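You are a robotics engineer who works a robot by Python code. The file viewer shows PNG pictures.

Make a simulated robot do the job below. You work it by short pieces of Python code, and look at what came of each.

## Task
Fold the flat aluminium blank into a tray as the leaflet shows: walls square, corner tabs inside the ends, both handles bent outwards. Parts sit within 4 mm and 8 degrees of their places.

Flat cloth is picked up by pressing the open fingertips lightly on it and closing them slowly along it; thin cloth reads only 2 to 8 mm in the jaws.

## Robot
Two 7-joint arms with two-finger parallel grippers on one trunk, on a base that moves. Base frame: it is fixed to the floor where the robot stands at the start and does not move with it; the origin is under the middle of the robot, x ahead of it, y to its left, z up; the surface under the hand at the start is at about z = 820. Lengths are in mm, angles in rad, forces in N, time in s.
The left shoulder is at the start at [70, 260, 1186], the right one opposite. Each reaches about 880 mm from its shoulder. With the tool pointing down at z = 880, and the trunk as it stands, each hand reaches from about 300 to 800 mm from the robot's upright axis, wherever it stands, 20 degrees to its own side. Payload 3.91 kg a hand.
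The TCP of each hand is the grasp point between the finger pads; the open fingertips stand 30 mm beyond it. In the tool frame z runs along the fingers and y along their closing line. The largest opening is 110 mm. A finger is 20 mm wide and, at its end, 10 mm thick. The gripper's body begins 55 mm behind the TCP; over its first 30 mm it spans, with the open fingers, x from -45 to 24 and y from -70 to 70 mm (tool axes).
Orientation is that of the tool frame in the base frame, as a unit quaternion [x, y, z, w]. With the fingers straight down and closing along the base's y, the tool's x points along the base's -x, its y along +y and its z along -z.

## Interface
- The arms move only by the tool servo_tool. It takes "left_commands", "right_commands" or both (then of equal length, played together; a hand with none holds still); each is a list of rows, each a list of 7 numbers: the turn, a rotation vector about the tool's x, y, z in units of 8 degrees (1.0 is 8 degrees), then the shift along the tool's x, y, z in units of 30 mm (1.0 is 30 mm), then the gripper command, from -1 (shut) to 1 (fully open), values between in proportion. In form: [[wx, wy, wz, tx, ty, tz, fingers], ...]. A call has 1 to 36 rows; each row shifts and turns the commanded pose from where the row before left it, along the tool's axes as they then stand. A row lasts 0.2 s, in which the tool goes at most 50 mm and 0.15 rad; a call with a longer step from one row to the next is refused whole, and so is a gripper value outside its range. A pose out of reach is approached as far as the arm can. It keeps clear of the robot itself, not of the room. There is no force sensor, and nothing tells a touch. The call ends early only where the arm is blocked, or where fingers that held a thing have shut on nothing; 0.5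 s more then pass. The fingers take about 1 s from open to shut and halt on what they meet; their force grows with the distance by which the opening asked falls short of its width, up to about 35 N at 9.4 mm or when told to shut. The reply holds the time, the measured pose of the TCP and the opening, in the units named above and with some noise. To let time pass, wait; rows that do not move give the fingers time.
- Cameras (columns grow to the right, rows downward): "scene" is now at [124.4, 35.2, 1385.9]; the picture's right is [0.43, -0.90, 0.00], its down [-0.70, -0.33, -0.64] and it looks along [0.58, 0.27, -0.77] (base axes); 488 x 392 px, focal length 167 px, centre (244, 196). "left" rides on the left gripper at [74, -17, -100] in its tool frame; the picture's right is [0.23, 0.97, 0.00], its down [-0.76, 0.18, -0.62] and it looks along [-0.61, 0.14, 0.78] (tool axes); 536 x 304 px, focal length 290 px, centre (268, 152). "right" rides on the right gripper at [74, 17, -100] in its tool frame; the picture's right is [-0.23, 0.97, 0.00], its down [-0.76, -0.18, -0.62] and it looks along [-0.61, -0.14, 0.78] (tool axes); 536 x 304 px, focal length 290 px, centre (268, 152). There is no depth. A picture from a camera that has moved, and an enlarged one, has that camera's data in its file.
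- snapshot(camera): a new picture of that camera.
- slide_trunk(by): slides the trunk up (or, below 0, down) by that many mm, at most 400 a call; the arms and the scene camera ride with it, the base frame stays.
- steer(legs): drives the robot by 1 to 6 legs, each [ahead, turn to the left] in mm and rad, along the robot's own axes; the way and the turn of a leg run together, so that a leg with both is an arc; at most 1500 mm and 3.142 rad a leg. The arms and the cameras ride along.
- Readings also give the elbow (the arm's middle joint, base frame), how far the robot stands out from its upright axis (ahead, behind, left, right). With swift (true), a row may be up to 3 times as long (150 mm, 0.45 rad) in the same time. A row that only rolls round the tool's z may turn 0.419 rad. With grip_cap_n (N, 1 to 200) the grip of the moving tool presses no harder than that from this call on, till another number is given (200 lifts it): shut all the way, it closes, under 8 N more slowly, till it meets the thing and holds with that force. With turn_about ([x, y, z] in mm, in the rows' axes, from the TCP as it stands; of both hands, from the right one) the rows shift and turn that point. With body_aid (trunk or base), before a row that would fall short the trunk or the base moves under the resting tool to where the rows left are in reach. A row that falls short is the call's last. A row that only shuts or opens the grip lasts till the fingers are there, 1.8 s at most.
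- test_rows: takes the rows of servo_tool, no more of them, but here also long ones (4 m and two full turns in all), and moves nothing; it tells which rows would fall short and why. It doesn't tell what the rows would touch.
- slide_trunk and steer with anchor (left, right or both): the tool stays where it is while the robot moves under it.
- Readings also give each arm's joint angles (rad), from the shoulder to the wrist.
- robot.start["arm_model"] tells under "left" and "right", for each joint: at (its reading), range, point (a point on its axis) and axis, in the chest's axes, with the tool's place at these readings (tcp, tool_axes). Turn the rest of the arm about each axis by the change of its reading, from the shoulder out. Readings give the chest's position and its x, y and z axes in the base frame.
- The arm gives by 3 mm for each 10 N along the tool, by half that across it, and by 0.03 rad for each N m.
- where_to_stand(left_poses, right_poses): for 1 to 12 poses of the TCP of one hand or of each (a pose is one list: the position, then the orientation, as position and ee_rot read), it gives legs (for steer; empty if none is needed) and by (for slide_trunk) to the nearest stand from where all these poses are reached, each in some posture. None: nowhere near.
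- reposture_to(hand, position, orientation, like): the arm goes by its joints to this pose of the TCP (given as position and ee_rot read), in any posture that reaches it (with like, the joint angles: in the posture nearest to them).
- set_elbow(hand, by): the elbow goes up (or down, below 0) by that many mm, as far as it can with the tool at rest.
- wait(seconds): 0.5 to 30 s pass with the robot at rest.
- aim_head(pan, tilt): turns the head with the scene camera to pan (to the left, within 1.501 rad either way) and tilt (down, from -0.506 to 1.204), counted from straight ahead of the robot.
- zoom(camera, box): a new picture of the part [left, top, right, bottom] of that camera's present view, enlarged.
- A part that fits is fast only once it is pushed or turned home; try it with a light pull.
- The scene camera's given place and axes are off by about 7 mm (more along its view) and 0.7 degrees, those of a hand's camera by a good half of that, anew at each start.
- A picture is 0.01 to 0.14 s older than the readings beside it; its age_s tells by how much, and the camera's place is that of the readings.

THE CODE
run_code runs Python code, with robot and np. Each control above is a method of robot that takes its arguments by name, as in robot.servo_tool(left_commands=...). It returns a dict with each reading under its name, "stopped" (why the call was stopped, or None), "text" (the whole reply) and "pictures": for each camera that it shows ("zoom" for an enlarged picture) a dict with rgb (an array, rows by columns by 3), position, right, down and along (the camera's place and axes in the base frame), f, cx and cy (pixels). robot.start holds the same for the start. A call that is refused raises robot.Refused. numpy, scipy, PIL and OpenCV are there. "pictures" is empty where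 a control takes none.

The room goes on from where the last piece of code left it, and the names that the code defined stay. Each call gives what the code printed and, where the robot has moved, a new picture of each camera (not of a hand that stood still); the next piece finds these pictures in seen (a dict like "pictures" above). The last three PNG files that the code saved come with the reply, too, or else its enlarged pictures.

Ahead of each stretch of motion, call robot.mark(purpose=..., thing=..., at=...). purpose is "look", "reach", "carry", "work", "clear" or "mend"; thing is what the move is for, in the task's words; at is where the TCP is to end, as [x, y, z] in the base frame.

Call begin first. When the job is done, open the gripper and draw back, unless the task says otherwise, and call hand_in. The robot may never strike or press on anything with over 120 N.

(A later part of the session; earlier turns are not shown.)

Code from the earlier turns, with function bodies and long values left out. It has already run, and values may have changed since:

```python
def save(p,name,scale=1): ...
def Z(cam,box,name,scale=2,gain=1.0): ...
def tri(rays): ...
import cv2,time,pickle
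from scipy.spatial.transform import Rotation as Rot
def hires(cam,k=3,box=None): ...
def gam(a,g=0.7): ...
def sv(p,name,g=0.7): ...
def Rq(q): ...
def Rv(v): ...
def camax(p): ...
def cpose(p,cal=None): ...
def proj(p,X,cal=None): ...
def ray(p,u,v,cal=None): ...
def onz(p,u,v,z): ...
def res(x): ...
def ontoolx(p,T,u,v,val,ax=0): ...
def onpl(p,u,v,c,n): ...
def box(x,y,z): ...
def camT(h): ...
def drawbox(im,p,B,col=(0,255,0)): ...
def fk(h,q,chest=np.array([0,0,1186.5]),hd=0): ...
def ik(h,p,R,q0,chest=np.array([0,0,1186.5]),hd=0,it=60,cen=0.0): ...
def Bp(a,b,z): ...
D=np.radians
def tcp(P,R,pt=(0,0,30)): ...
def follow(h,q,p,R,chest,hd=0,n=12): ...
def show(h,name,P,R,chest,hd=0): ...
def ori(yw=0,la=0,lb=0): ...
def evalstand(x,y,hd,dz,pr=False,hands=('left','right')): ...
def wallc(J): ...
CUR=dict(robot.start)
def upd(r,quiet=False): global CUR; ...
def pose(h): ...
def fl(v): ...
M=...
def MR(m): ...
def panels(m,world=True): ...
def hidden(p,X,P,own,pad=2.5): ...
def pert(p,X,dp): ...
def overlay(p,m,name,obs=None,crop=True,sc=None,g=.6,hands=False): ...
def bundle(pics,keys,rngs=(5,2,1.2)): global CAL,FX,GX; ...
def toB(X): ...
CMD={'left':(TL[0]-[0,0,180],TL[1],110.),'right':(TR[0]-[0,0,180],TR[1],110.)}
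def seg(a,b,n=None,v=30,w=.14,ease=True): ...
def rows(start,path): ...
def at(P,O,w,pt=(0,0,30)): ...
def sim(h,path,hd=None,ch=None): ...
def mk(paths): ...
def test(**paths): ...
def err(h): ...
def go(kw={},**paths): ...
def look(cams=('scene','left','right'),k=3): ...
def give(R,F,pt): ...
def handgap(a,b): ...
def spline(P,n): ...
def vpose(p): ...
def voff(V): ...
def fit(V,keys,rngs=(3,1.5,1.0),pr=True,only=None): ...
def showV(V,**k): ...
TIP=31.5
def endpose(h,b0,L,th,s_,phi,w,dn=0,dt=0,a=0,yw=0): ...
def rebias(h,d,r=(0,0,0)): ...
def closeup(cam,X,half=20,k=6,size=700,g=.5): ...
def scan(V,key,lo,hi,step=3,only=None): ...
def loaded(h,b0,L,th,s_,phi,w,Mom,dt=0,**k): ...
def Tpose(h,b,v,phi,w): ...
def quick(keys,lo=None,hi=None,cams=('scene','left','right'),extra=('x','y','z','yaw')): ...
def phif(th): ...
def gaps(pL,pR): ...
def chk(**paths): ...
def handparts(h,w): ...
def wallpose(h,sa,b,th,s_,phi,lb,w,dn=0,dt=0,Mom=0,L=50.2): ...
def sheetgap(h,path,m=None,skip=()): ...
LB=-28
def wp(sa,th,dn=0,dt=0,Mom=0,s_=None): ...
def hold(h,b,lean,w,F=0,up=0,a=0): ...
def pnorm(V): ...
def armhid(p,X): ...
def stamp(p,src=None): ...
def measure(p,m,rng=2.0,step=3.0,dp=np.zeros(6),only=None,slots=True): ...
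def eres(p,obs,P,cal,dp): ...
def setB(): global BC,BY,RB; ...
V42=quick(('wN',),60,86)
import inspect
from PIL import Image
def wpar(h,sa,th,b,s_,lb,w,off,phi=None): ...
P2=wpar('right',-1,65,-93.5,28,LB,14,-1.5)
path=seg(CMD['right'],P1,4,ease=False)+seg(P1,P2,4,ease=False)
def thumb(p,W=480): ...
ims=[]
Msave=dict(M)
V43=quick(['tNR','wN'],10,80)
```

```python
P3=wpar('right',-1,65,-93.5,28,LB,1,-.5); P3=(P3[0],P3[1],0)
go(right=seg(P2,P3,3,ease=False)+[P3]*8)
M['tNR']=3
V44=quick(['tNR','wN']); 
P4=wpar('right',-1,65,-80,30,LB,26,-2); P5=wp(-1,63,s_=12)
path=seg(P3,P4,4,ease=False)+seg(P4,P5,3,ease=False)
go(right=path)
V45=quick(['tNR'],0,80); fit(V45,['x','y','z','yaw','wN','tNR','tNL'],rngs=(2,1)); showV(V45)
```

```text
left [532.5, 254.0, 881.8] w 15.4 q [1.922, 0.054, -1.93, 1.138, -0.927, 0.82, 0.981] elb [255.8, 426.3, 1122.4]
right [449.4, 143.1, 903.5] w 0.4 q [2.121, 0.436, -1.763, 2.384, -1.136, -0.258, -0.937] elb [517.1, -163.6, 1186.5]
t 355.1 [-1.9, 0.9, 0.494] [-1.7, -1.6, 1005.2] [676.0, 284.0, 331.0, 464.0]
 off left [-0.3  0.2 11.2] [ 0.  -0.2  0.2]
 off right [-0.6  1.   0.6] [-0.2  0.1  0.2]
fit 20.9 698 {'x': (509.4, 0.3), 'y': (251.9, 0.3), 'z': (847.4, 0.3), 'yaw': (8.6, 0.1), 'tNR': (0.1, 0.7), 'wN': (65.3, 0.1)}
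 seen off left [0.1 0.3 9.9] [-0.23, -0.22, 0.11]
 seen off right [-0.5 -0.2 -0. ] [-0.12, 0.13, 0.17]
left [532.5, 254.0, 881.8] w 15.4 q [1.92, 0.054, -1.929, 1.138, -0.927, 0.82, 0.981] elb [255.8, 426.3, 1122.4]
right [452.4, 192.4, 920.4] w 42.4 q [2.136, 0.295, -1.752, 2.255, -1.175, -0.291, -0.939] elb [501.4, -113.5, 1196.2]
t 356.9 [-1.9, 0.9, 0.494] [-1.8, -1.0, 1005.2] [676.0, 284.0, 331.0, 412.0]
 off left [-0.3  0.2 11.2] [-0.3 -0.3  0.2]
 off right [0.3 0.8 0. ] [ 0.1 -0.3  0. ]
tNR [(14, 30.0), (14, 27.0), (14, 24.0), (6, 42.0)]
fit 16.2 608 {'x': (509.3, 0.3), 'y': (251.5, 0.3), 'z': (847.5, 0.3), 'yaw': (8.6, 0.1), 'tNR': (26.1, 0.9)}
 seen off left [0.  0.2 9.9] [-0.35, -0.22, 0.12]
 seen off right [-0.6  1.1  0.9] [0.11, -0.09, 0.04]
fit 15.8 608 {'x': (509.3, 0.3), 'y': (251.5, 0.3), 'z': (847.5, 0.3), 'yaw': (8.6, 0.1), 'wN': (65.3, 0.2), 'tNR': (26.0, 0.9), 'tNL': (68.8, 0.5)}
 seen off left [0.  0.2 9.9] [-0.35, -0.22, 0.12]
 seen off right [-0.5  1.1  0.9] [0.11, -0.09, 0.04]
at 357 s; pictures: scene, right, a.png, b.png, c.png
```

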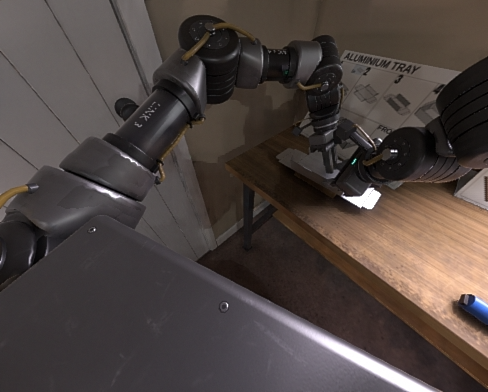

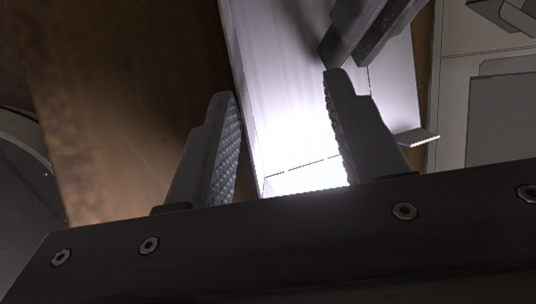

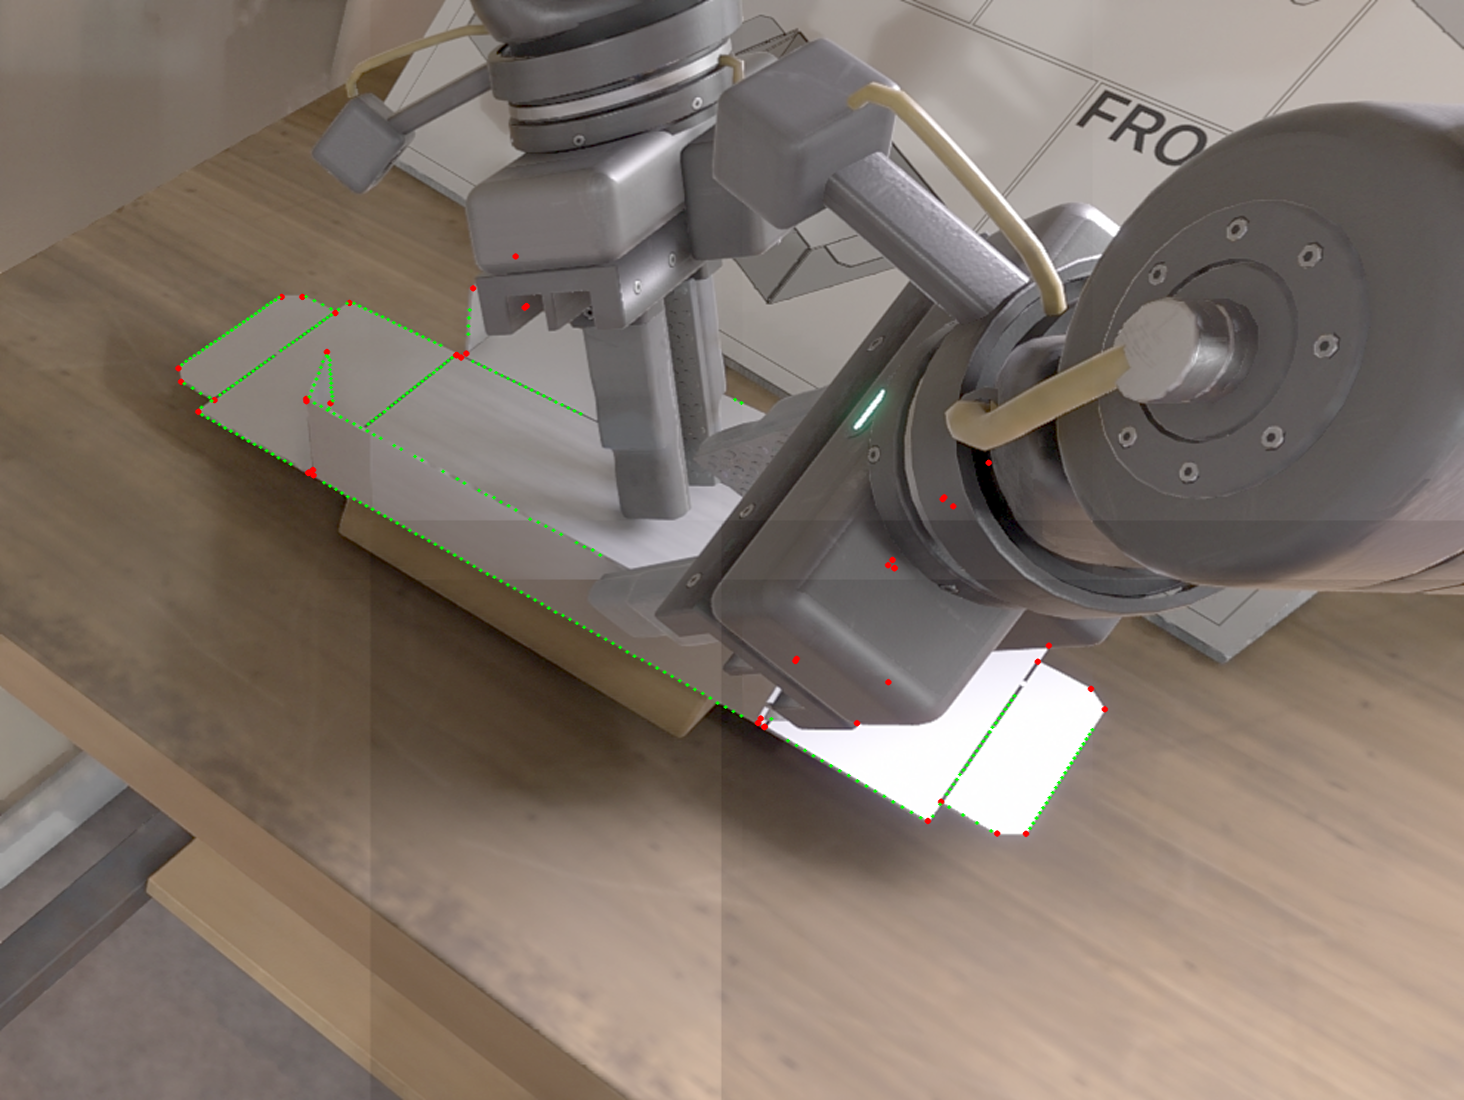

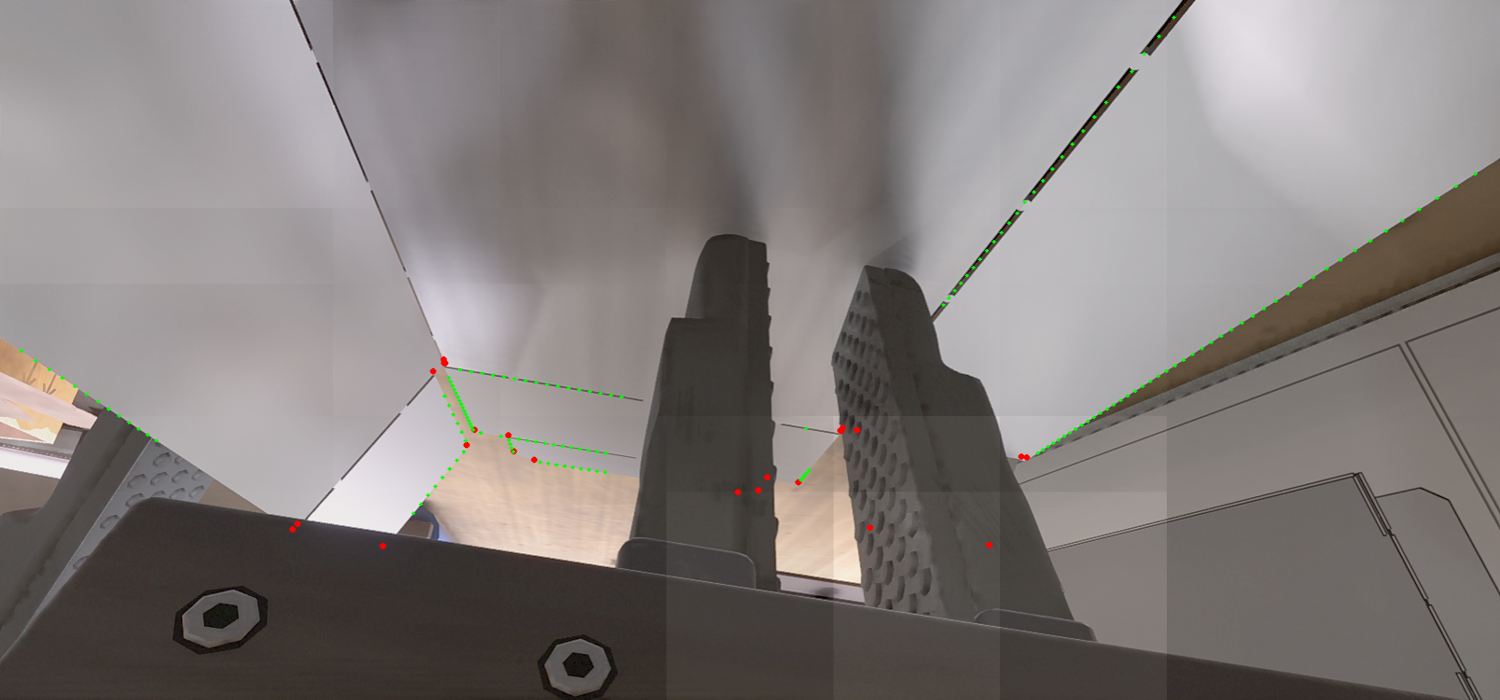

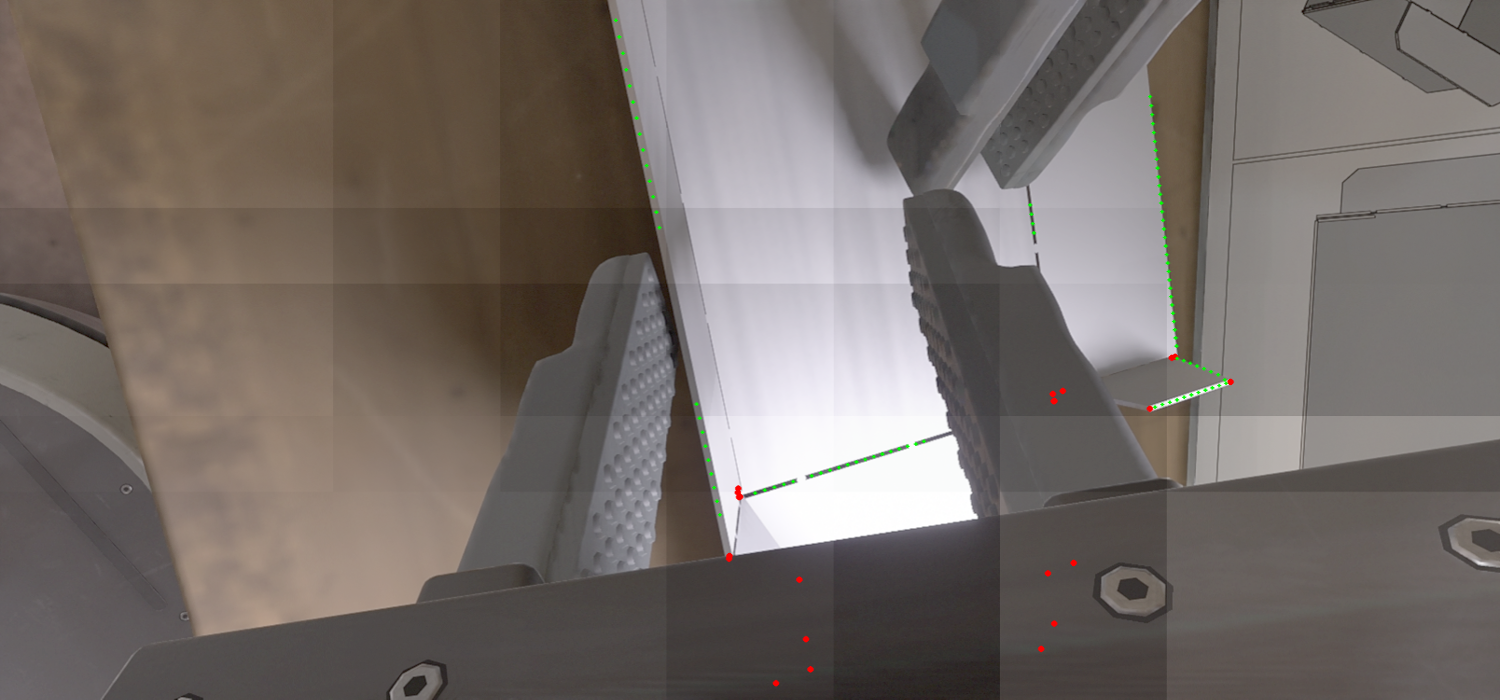

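```python
def pin(th,w=0,s_=5,b=-52,off=None,sa=-1,h='right',lb=None):
    p=wpar(h,sa,th,b,s_,LB if lb is None else lb,max(w,1),-max(w,1)/2 if off is None else off); return (p[0],p[1],w)
A1=pin(65,12,6)
path=seg(CMD['right'],A1,5)+[pin(65,0)]*3+[pin(t) for t in (69,75,82,89,96,102,107,111,113)]+[pin(113)]*8
chk(right=path); ms=[dict(M,wN=t) for t in [65]*8+[69,75,82,89,96,102,107,111,113]+[113]*8]
print(sheetgap('right',path,ms,skip=('tipp','tipm','finp','finm')))
```

```text
sim right 25 q [1.85, 0.48, -1.7, 1.7, -0.96, 0.57, -1.25] err 0.0 wall 509 leaflet 123 lowest 847 elb [ 550.1 -167.4 1097.8]
  [(-53, -38, 43), (-54, -40, 34), (-54, -41, 25), (-55, -43, 16), (-55, -44, 10), (-55, -44, 9), (-55, -44, 9), (-55, -44, 9), (-54, -44, 10), (-53, -44, 10), (-52, -44, 10), (-50, -44, 10), (-49, -44, 10), (-48, -44, 10), (-47, -44, 10), (-46, -44, 10), (-46, -44, 10), (-46, -44, 10), (-46, -44, 10), (-46, -44, 10), (-46, -44, 10), (-46, -44, 10), (-46, -44, 10), (-46, -44, 10), (-46, -44, 10)]
gaps [40, 40, 42, 47, 48, 52, 52, 52, 51, 50, 47, 46, 39, 36, 32, 29, 28, 28, 28, 28, 28, 28, 28, 28, 28]
every row is in reach
['56 rail/wN', '50 rail/wN', '43 rail/wN', '37 rail/wN', '33 rail/tNR', '32 rail/tNR', '32 rail/tNR', '32 rail/tNR', '32 rail/tNR', '32 rail/tNR', '32 rail/tNR', '32 rail/tNR', '32 rail/tNR', '32 rail/tNR', '32 rail/tNR', '32 rail/tNR', '32 rail/tNR', '32 rail/tNR', '32 rail/tNR', '32 rail/tNR', '32 rail/tNR', '32 rail/tNR', '32 rail/tNR', '32 rail/tNR', '32 rail/tNR']
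at 357 s; pictures: scene
```

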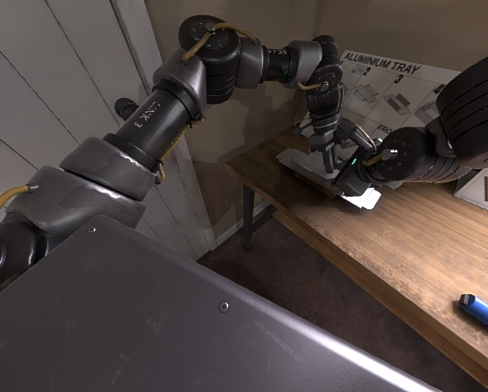

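```python
robot.mark(purpose='work',thing='near long wall',at=fl(path[-1][0]))
go(right=path)
M['wN']=110
V46=quick(['wN'],95,120); showV(V46[:2])
```

```text
left [532.5, 254.0, 881.8] w 15.4 q [1.92, 0.054, -1.929, 1.14, -0.925, 0.817, 0.983] elb [255.8, 426.3, 1122.4]
right [482.2, 189.9, 885.1] w 0.6 q [1.857, 0.49, -1.702, 1.712, -0.951, 0.571, -1.243] elb [554.8, -169.2, 1098.4]
t 362.0 [-1.9, 0.9, 0.494] [-2.2, -1.5, 1005.5] [676.0, 284.0, 331.0, 480.0]
 off left [-0.3  0.2 11.2] [-0.1 -0.4  0.3]
 off right [-1.4  0.9  2.5] [ 0.3 -0.2  0.1]
wN [(169, 110.0), (157, 113.0), (136, 116.0), (135, 119.0)]
fit 28.6 609 {'x': (509.2, 0.3), 'y': (251.8, 0.3), 'z': (847.1, 0.3), 'yaw': (8.7, 0.1), 'wN': (113.1, 0.3)}
 seen off left [-0.1  0.1  9.5] [-0.29, -0.34, 0.3]
 seen off right [ 0.4 -0.7  1.9] [0.26, -0.14, 0.11]
at 362 s; pictures: scene, right, a.png, b.png
```

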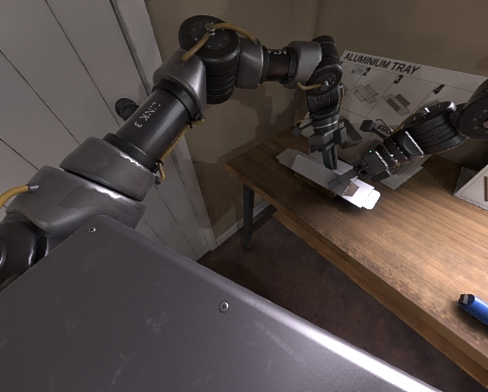

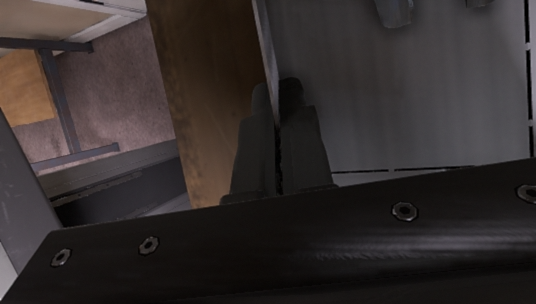

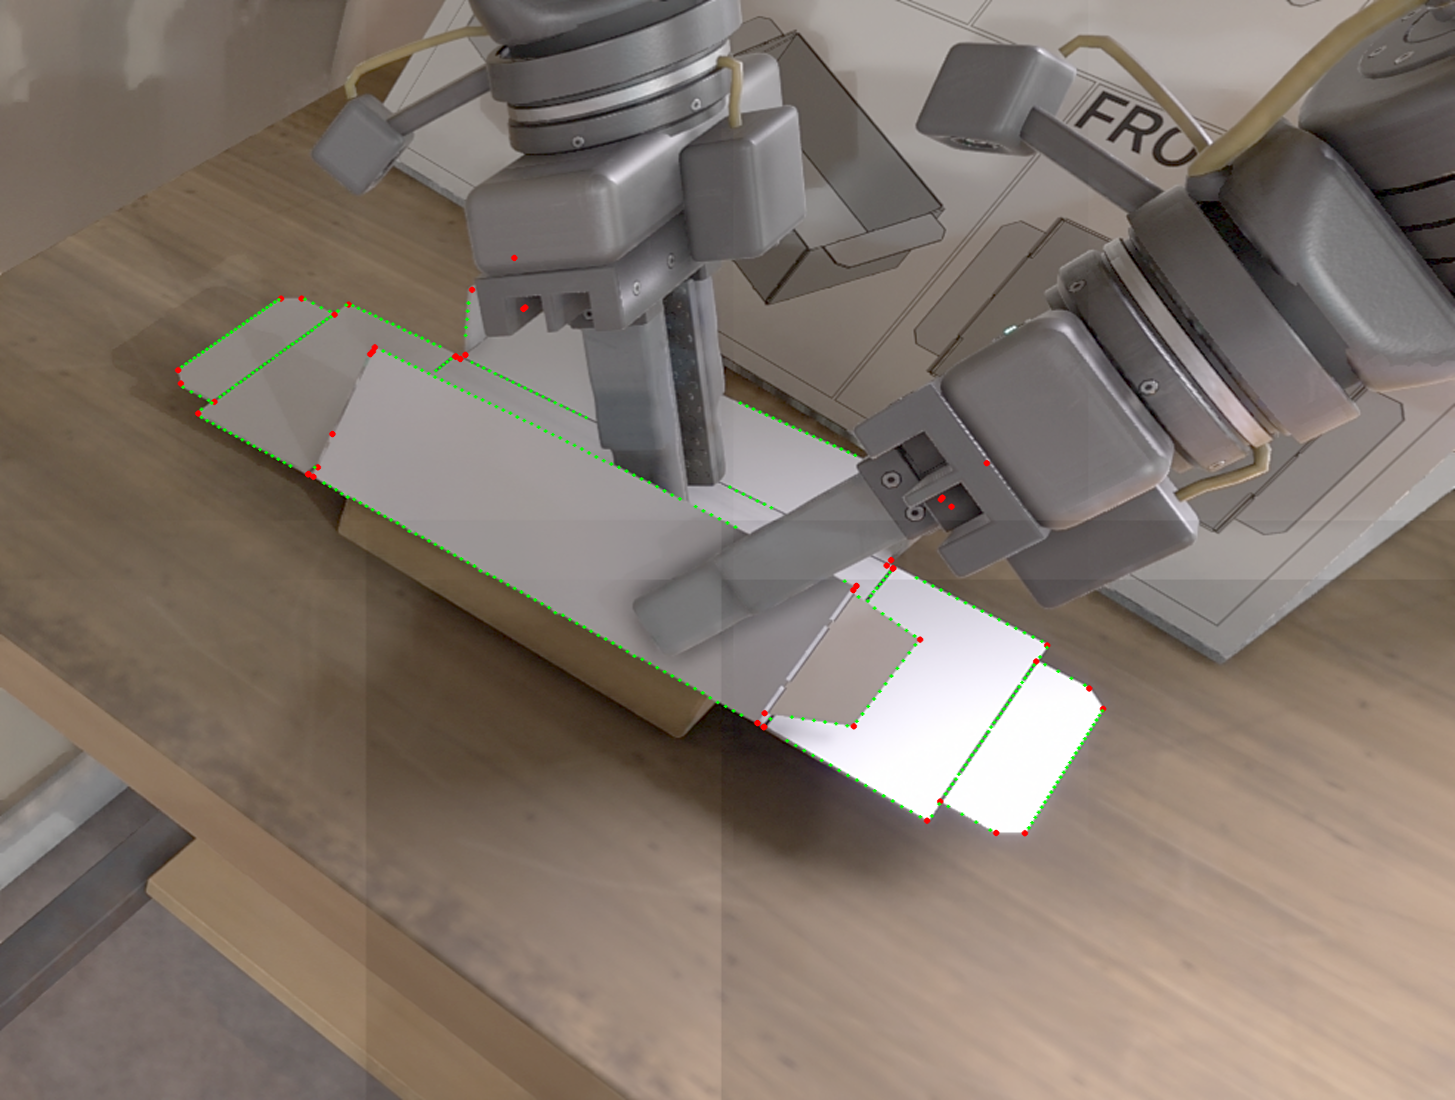

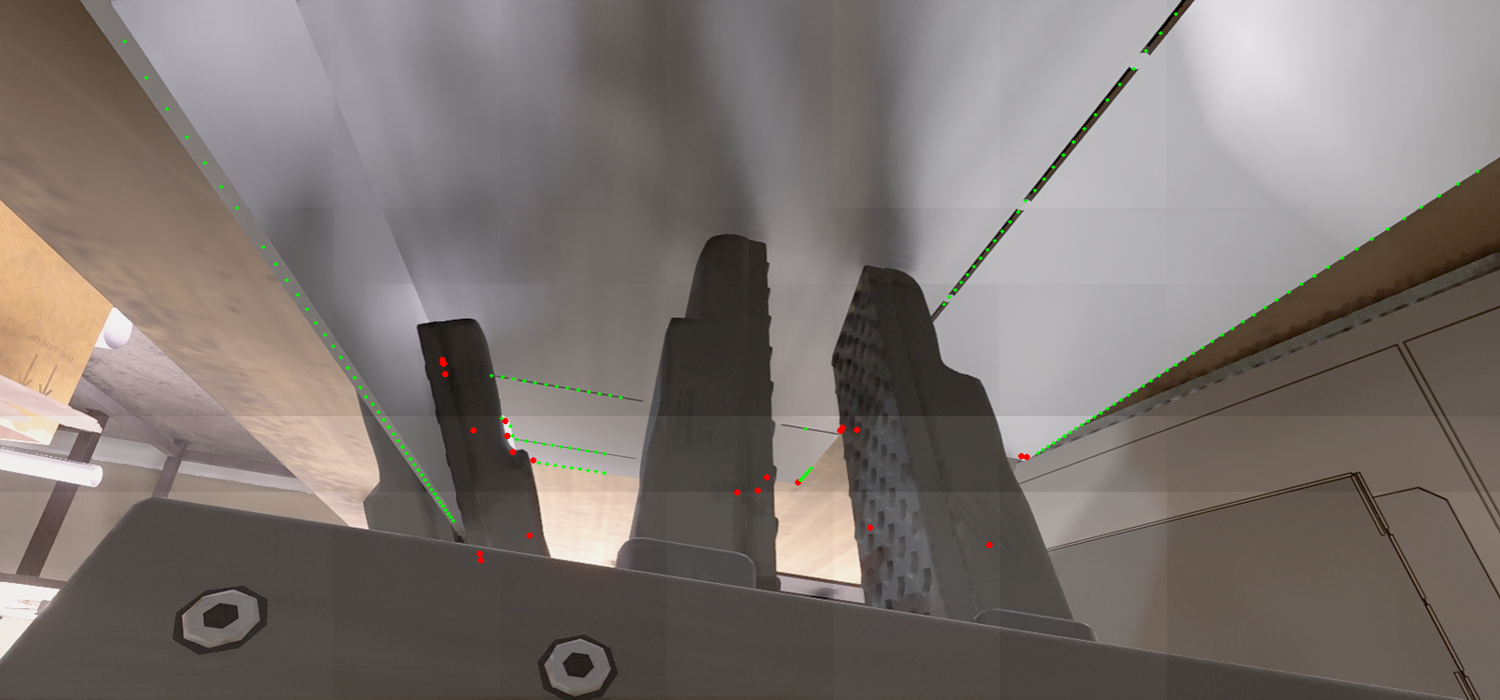

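```python
F1=pin(88,52,28)
path=seg(CMD['right'],F1,6)
chk(right=path); go(right=path)
V47=quick(['wN'],55,115); print(M['wN'])
```

```text
sim right 6 q [2.01, 0.46, -1.7, 1.99, -1.01, 0.18, -1.15] err 0.0 wall 509 leaflet 130 lowest 851 elb [ 532.3 -169.1 1150.8]
  [(-46, -44, 12), (-47, -44, 16), (-49, -44, 21), (-50, -44, 26), (-51, -44, 30), (-51, -44, 33)]
gaps [31, 35, 32, 30, 29, 28]
every row is in reach
left [532.5, 254.0, 881.8] w 15.4 q [1.92, 0.054, -1.929, 1.14, -0.927, 0.819, 0.983] elb [255.8, 426.3, 1122.4]
right [467.5, 187.0, 909.4] w 52.0 q [1.998, 0.471, -1.691, 2.007, -1.014, 0.161, -1.143] elb [538.2, -168.4, 1150.2]
t 363.6 [-1.9, 0.9, 0.494] [-1.7, -1.3, 1005.5] [676.0, 284.0, 331.0, 469.0]
 off left [-0.3  0.2 11.2] [-0.3 -0.2  0.3]
 off right [0.4 0.2 0.9] [ 0.2 -0.3 -0.3]
wN [(142, 67.0), (121, 64.0), (115, 112.0), (115, 100.0)]
fit 30.4 664 {'x': (509.4, 0.3), 'y': (251.7, 0.3), 'z': (847.2, 0.3), 'yaw': (8.7, 0.1), 'wN': (66.2, 0.1)}
 seen off left [0.1 0.6 9.7] [-0.3, -0.23, 0.25]
 seen off right [ 0.7  0.1 -0. ] [0.38, -0.24, -0.32]
66.20534780489754
at 364 s; pictures: scene, right, 1997_zoom.png, 1998_zoom.png, 1999_zoom.png
```

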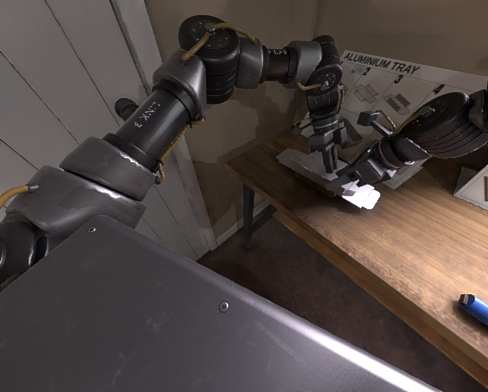

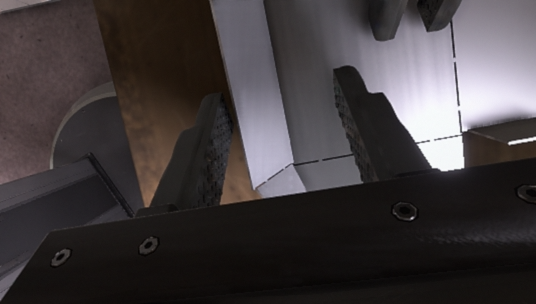

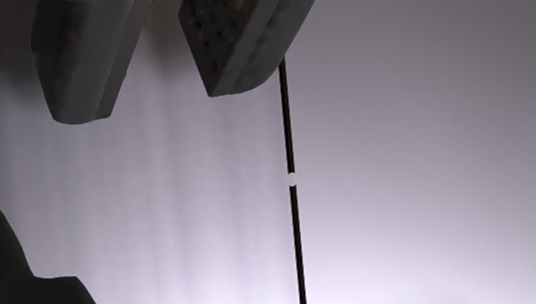

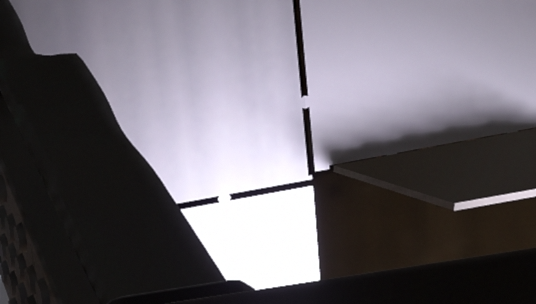

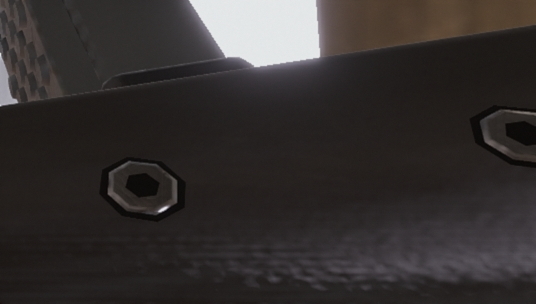

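```python
def tabpose(h,sa,th,x,y,s_,lb,w,phi=None):
    """inner pad's tip corner (the one towards the wall's middle) at x outwards of the tab's hinge, y inside the wall's mid-plane, s_ up the wall"""
    sb=1 if h=='left' else -1
    e=np.array([np.cos(D(th)),np.sin(D(th))]); tg=np.array([-e[1],e[0]]); T=s_*e+y*tg
    phi=90-th if phi is None else phi
    p=at((sa*(50+T[0]),sb*(83+x),T[1]-1.2),(-90,sa*phi,lb),max(w,1),np.array([-10*sb,-sa*max(w,1)/2,TIP])); return (p[0],p[1],w)
def curve(P,n,ease=True):
    """smooth path through the poses P (first = start), n rows, even in length"""
    from scipy.interpolate import PchipInterpolator,CubicSpline
    X=np.array([np.r_[p[0],Rot.from_matrix(p[1]@P[0][1].T).as_rotvec(),p[2]] for p in P])
    d=np.r_[0,np.cumsum(np.maximum(1e-3,np.maximum(np.linalg.norm(np.diff(X[:,:3],axis=0),axis=1),120*np.linalg.norm(np.diff(X[:,3:6],axis=0),axis=1))))]
    ts=np.linspace(0,1,n+1)[1:]
    if ease: ts=.6*ts+.4*(3*ts**2-2*ts**3)
    Y=PchipInterpolator(d,X)(ts*d[-1]); return [(y[:3],Rv(y[3:6])@P[0][1],y[6]) for y in Y]
tp=lambda x,y,w,s_=30,phi=None: tabpose('right',-1,66,x,y,s_,LB,w,phi)
reach=curve([CMD['right'],tp(-10,22,34,32,14),tp(20,19,24,30,21),tp(29,9,18),tp(27,-3,16),tp(19,-3,16)],10)
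work=[tp(18,2,16),tp(14,7,16),tp(8,11.5,16),tp(1,14,16),tp(-5,14,16),tp(-11,14,16),tp(-16,13.5,16),tp(-18,9,10),tp(-19,4.5,5),tp(-19.5,1.5,0)]+[tp(-19.5,1.2,0)]*3
chk(right=reach+work); print(sheetgap('right',reach))
```

```text
sim right 23 q [2.08, 0.41, -1.75, 2.33, -1.14, -0.26, -0.97] err 0.1 wall 519 leaflet 163 lowest 855 elb [ 520.4 -156.3 1175. ]
  [(-54, -51, 33), (-56, -59, 32), (-58, -69, 31), (-59, -81, 30), (-58, -93, 29), (-55, -105, 28), (-56, -116, 26), (-63, -121, 22), (-71, -119, 19), (-71, -112, 19), (-66, -111, 21), (-62, -107, 23), (-58, -101, 25), (-55, -94, 26), (-55, -88, 26), (-55, -82, 26), (-56, -77, 25), (-57, -75, 25), (-59, -74, 24), (-60, -73, 24), (-60, -73, 23), (-60, -73, 23), (-60, -73, 23)]
gaps [36, 46, 56, 66, 76, 85, 96, 103, 106, 99, 96, 91, 85, 78, 74, 70, 67, 68, 69, 71, 71, 71, 71]
every row is in reach
['8 tipm/wN', '9 tipm/wN', '9 tipm/wN', '9 tipm/wN', '9 tipm/tNR', '10 tipp/tNR', '7 tipp/tNR', '7 tipp/tNR', '6 tipp/tNR', '2 tipp/tNR']
at 364 s; pictures: scene
```

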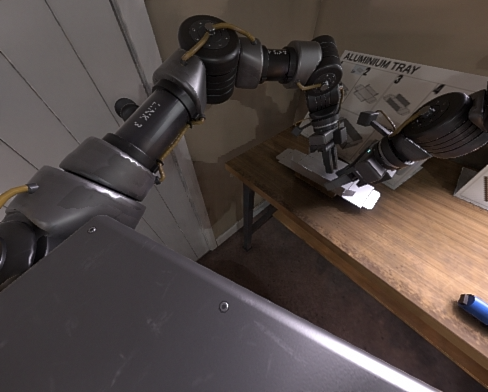

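```python
robot.mark(purpose='work',thing='corner tab of the near long wall',at=fl(work[-1][0]))
go(right=reach+work)
M['tNR']=172
V48=quick(['wN']); showV(V48[1:])
```

```text
left [532.5, 254.0, 881.8] w 15.4 q [1.92, 0.054, -1.93, 1.14, -0.927, 0.819, 0.981] elb [254.2, 426.9, 1126.8]
right [453.0, 155.5, 897.2] w 2.8 q [2.087, 0.412, -1.761, 2.337, -1.134, -0.269, -0.946] elb [520.8, -153.1, 1176.5]
t 368.4 [-1.9, 0.9, 0.494] [-2.4, -0.1, 1006.1] [676.0, 284.0, 331.0, 455.0]
 off left [-0.3  0.2 11.2] [-0.2 -0.1  0.3]
 off right [0.2 0.4 1. ] [ 0.2 -0.1 -0.7]
fit 26.0 647 {'x': (510.0, 0.4), 'y': (251.7, 0.3), 'z': (847.2, 0.4), 'yaw': (8.8, 0.1), 'wN': (66.5, 0.1)}
 seen off left [0.6 0.4 9.6] [-0.24, -0.25, 0.26]
 seen off right [ 0.4 -0.4  0.2] [0.17, 0.05, -0.68]
at 368 s; pictures: scene, right, a.png, b.png
```

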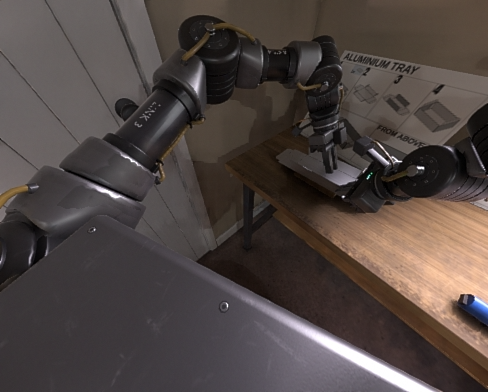

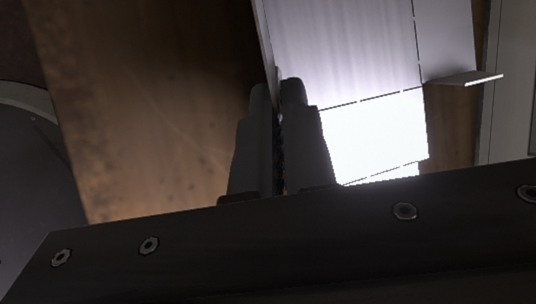

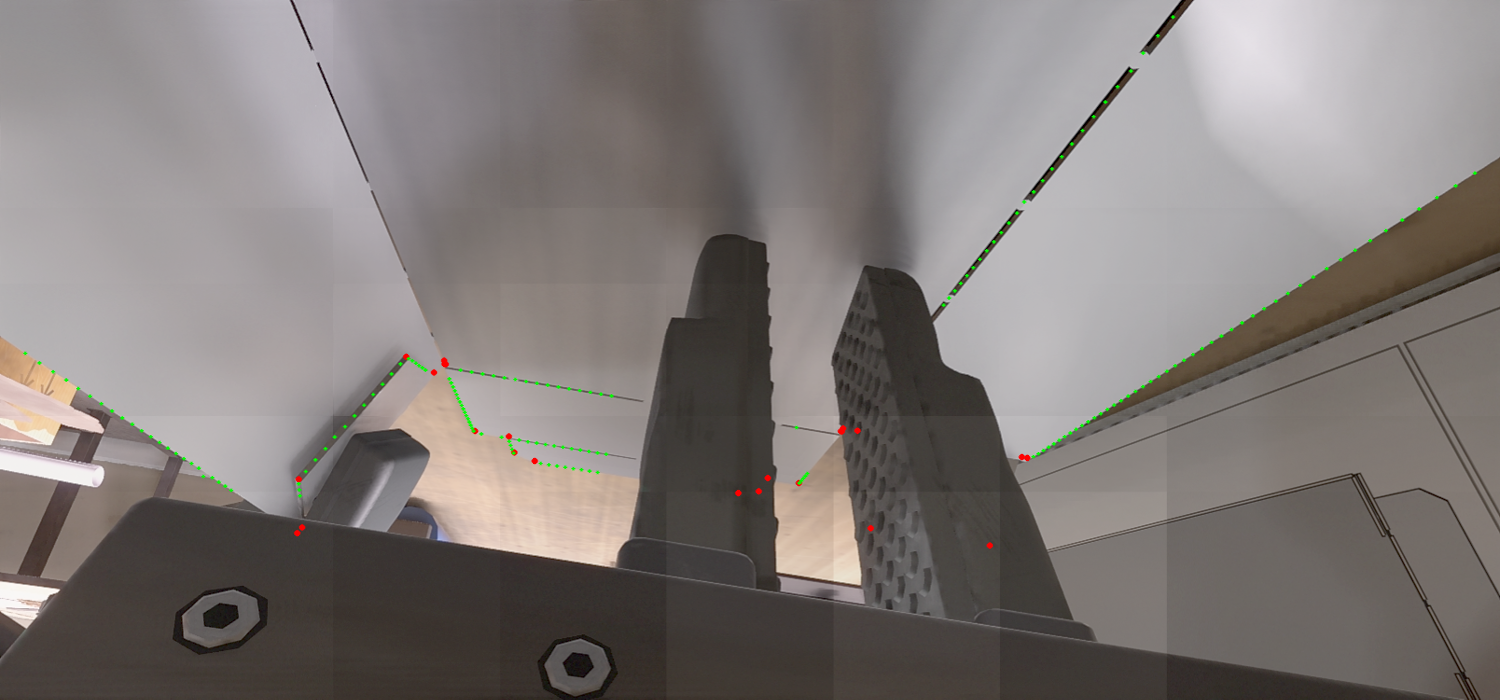

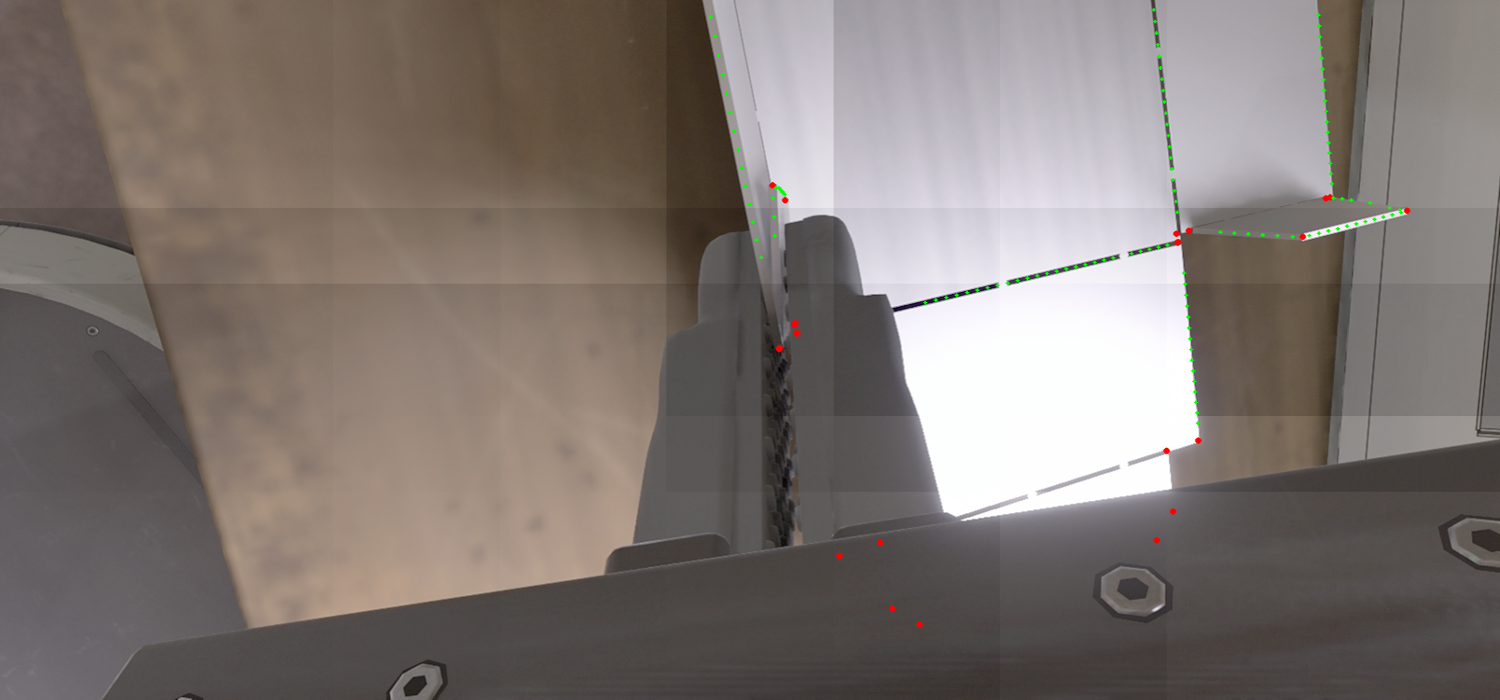

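```python
upd(robot.wait(seconds=15),True); print(CUR['right_gripper_width'])
V49=quick(['wN','tNR'])
rel=[tp(-19,5,6),tp(-17,11,13),tp(-12,16,18),tp(-5,18,20,33),tp(3,18,20,39),tp(10,18,20,49),tp(15,19,20,60)]
chk(right=rel)
robot.mark(purpose='clear',thing='corner tab of the near long wall',at=fl(rel[-1][0]))
go(right=rel)
V50=quick(['tNR'],50,170); showV(V50[1:])
```

```text
2.1
fit 23.9 633 {'x': (509.3, 0.4), 'y': (251.7, 0.3), 'z': (847.4, 0.4), 'yaw': (9.0, 0.1), 'wN': (66.7, 0.1), 'tNR': (172.0, 0.5)}
 seen off left [-0.   0.4  9.9] [-0.15, -0.19, 0.39]
 seen off right [ 0.4 -0.7 -0. ] [0.26, 0.03, -0.63]
sim right 7 q [2.17, 0.52, -1.72, 2.4, -1.14, -0.16, -0.97] err 0.1 wall 545 leaflet 171 lowest 862 elb [ 511.  -201.7 1196.3]
  [(-59, -74, 24), (-57, -76, 25), (-54, -81, 26), (-55, -88, 29), (-57, -96, 35), (-61, -103, 44), (-65, -108, 54)]
gaps [69, 67, 68, 74, 84, 95, 104]
every row is in reach
left [532.5, 254.4, 881.8] w 15.4 q [1.92, 0.054, -1.93, 1.14, -0.927, 0.817, 0.983] elb [254.2, 426.9, 1126.8]
right [453.4, 119.5, 926.1] w 19.7 q [2.166, 0.52, -1.719, 2.414, -1.147, -0.171, -0.951] elb [513.5, -199.7, 1196.1]
t 385.2 [-1.9, 0.9, 0.494] [-2.5, 0.1, 1006.0] [676.0, 284.0, 331.0, 490.0]
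 off left [-0.2  0.6 11.2] [-0.1 -0.2  0.2]
 off right [-0.2 -0.7 -0.9] [ 0.3 -0.2 -0.3]
tNR [(55, 104.0), (54, 107.0), (40, 110.0), (40, 101.0)]
fit 54.0 769 {'x': (509.0, 0.3), 'y': (251.9, 0.3), 'z': (847.4, 0.3), 'yaw': (8.9, 0.0), 'tNR': (105.5, 0.5)}
 seen off left [-0.2  0.3  9.9] [-0.19, -0.16, 0.32]
 seen off right [ 0.1 -0.2 -0.8] [0.24, -0.04, -0.26]
at 386 s; pictures: scene, right, a.png, b.png
```

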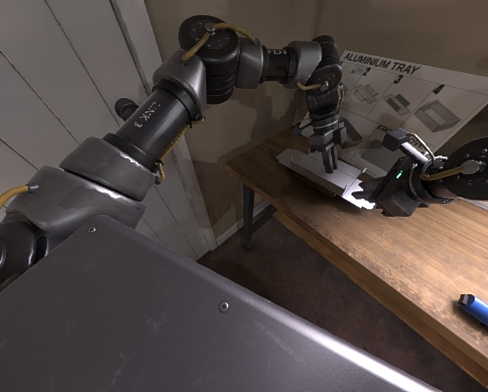

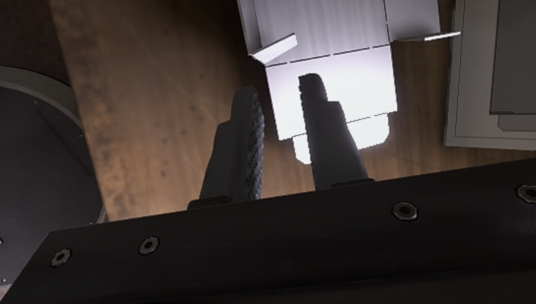

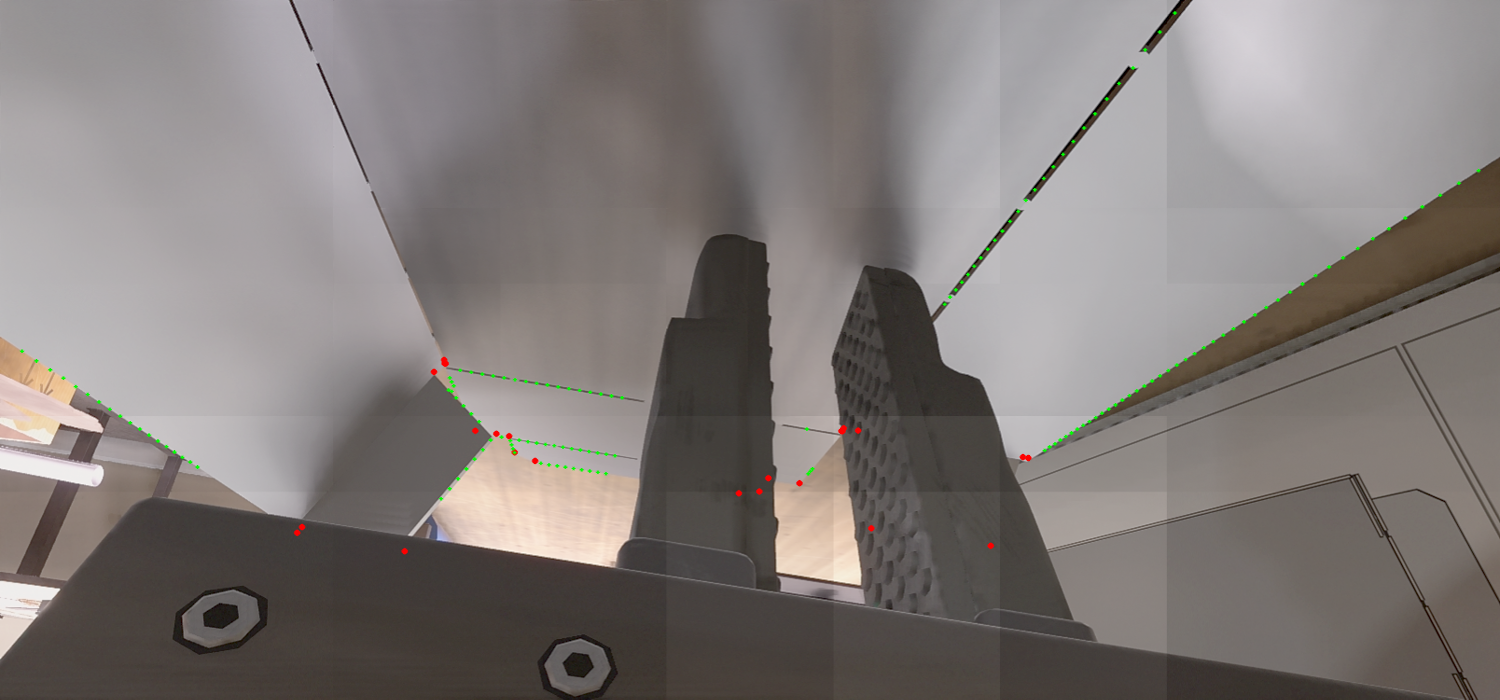

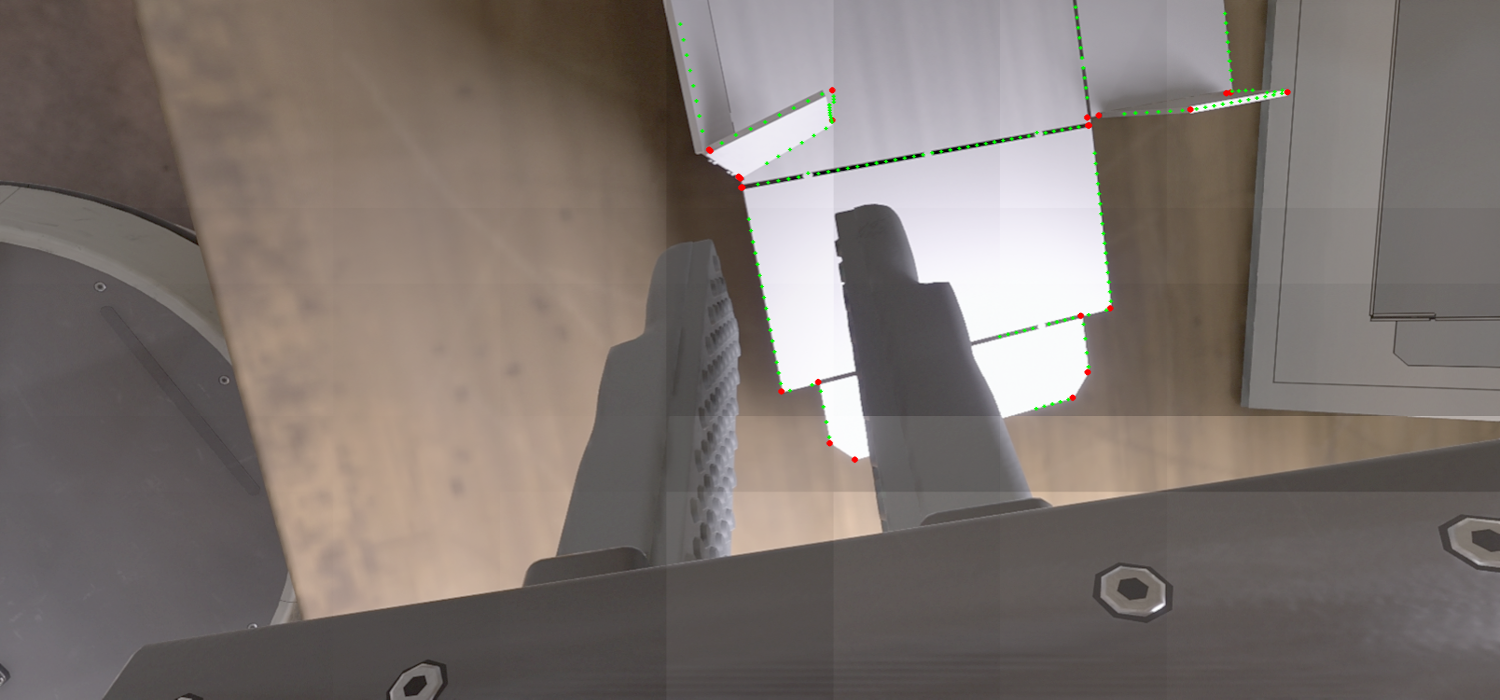

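```python
scan(V50,'wN',55,70); fit(V50,['x','y','z','yaw','wN','tNR','tFR','wF','eR','eL','tNL'],rngs=(3,1.5,1))
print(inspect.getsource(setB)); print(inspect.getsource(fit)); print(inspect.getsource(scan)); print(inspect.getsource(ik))
```

```text
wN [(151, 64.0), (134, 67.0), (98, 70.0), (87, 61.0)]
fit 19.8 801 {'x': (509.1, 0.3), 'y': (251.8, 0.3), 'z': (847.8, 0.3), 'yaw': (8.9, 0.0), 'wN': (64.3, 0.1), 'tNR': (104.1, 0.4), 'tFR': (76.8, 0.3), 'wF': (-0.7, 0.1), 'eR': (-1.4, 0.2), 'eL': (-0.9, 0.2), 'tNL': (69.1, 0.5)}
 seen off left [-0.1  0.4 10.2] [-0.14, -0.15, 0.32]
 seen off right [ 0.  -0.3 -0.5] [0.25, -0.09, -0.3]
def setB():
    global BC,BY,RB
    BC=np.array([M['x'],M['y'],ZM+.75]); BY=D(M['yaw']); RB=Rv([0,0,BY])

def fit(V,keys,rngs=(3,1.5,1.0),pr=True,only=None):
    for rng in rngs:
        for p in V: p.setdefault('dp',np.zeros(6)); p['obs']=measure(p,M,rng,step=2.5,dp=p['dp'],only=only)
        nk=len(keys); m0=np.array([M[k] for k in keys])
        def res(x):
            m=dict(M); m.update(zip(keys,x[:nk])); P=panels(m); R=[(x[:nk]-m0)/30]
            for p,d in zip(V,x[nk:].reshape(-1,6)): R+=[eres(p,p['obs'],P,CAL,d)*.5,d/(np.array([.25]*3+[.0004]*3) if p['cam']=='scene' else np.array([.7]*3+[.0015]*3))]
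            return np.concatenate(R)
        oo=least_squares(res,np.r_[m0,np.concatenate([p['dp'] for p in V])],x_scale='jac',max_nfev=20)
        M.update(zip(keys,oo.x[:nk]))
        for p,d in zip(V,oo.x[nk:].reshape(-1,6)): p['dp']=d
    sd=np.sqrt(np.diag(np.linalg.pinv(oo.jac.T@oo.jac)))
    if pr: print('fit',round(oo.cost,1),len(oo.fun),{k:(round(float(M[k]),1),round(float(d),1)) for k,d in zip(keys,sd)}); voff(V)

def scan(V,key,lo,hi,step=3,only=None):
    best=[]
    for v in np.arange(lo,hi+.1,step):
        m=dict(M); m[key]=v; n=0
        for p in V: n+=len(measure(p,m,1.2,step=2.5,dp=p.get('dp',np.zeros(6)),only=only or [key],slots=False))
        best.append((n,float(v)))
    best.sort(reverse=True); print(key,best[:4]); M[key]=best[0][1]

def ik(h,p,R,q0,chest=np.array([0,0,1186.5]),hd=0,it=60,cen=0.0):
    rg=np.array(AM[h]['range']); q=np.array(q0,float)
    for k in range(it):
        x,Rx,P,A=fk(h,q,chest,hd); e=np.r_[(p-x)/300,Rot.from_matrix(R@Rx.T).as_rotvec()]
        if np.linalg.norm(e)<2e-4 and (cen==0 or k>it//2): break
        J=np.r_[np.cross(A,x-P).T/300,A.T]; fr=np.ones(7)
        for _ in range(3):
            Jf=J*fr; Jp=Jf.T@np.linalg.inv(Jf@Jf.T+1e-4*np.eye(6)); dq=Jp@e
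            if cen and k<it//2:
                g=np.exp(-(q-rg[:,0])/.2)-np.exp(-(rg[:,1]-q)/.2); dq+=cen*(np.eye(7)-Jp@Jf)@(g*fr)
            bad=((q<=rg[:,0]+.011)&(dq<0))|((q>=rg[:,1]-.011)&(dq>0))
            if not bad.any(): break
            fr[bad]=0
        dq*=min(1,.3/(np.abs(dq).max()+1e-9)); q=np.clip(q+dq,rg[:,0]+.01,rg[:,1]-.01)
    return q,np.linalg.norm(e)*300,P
at 386 s; pictures: none, as the robot has not moved
```

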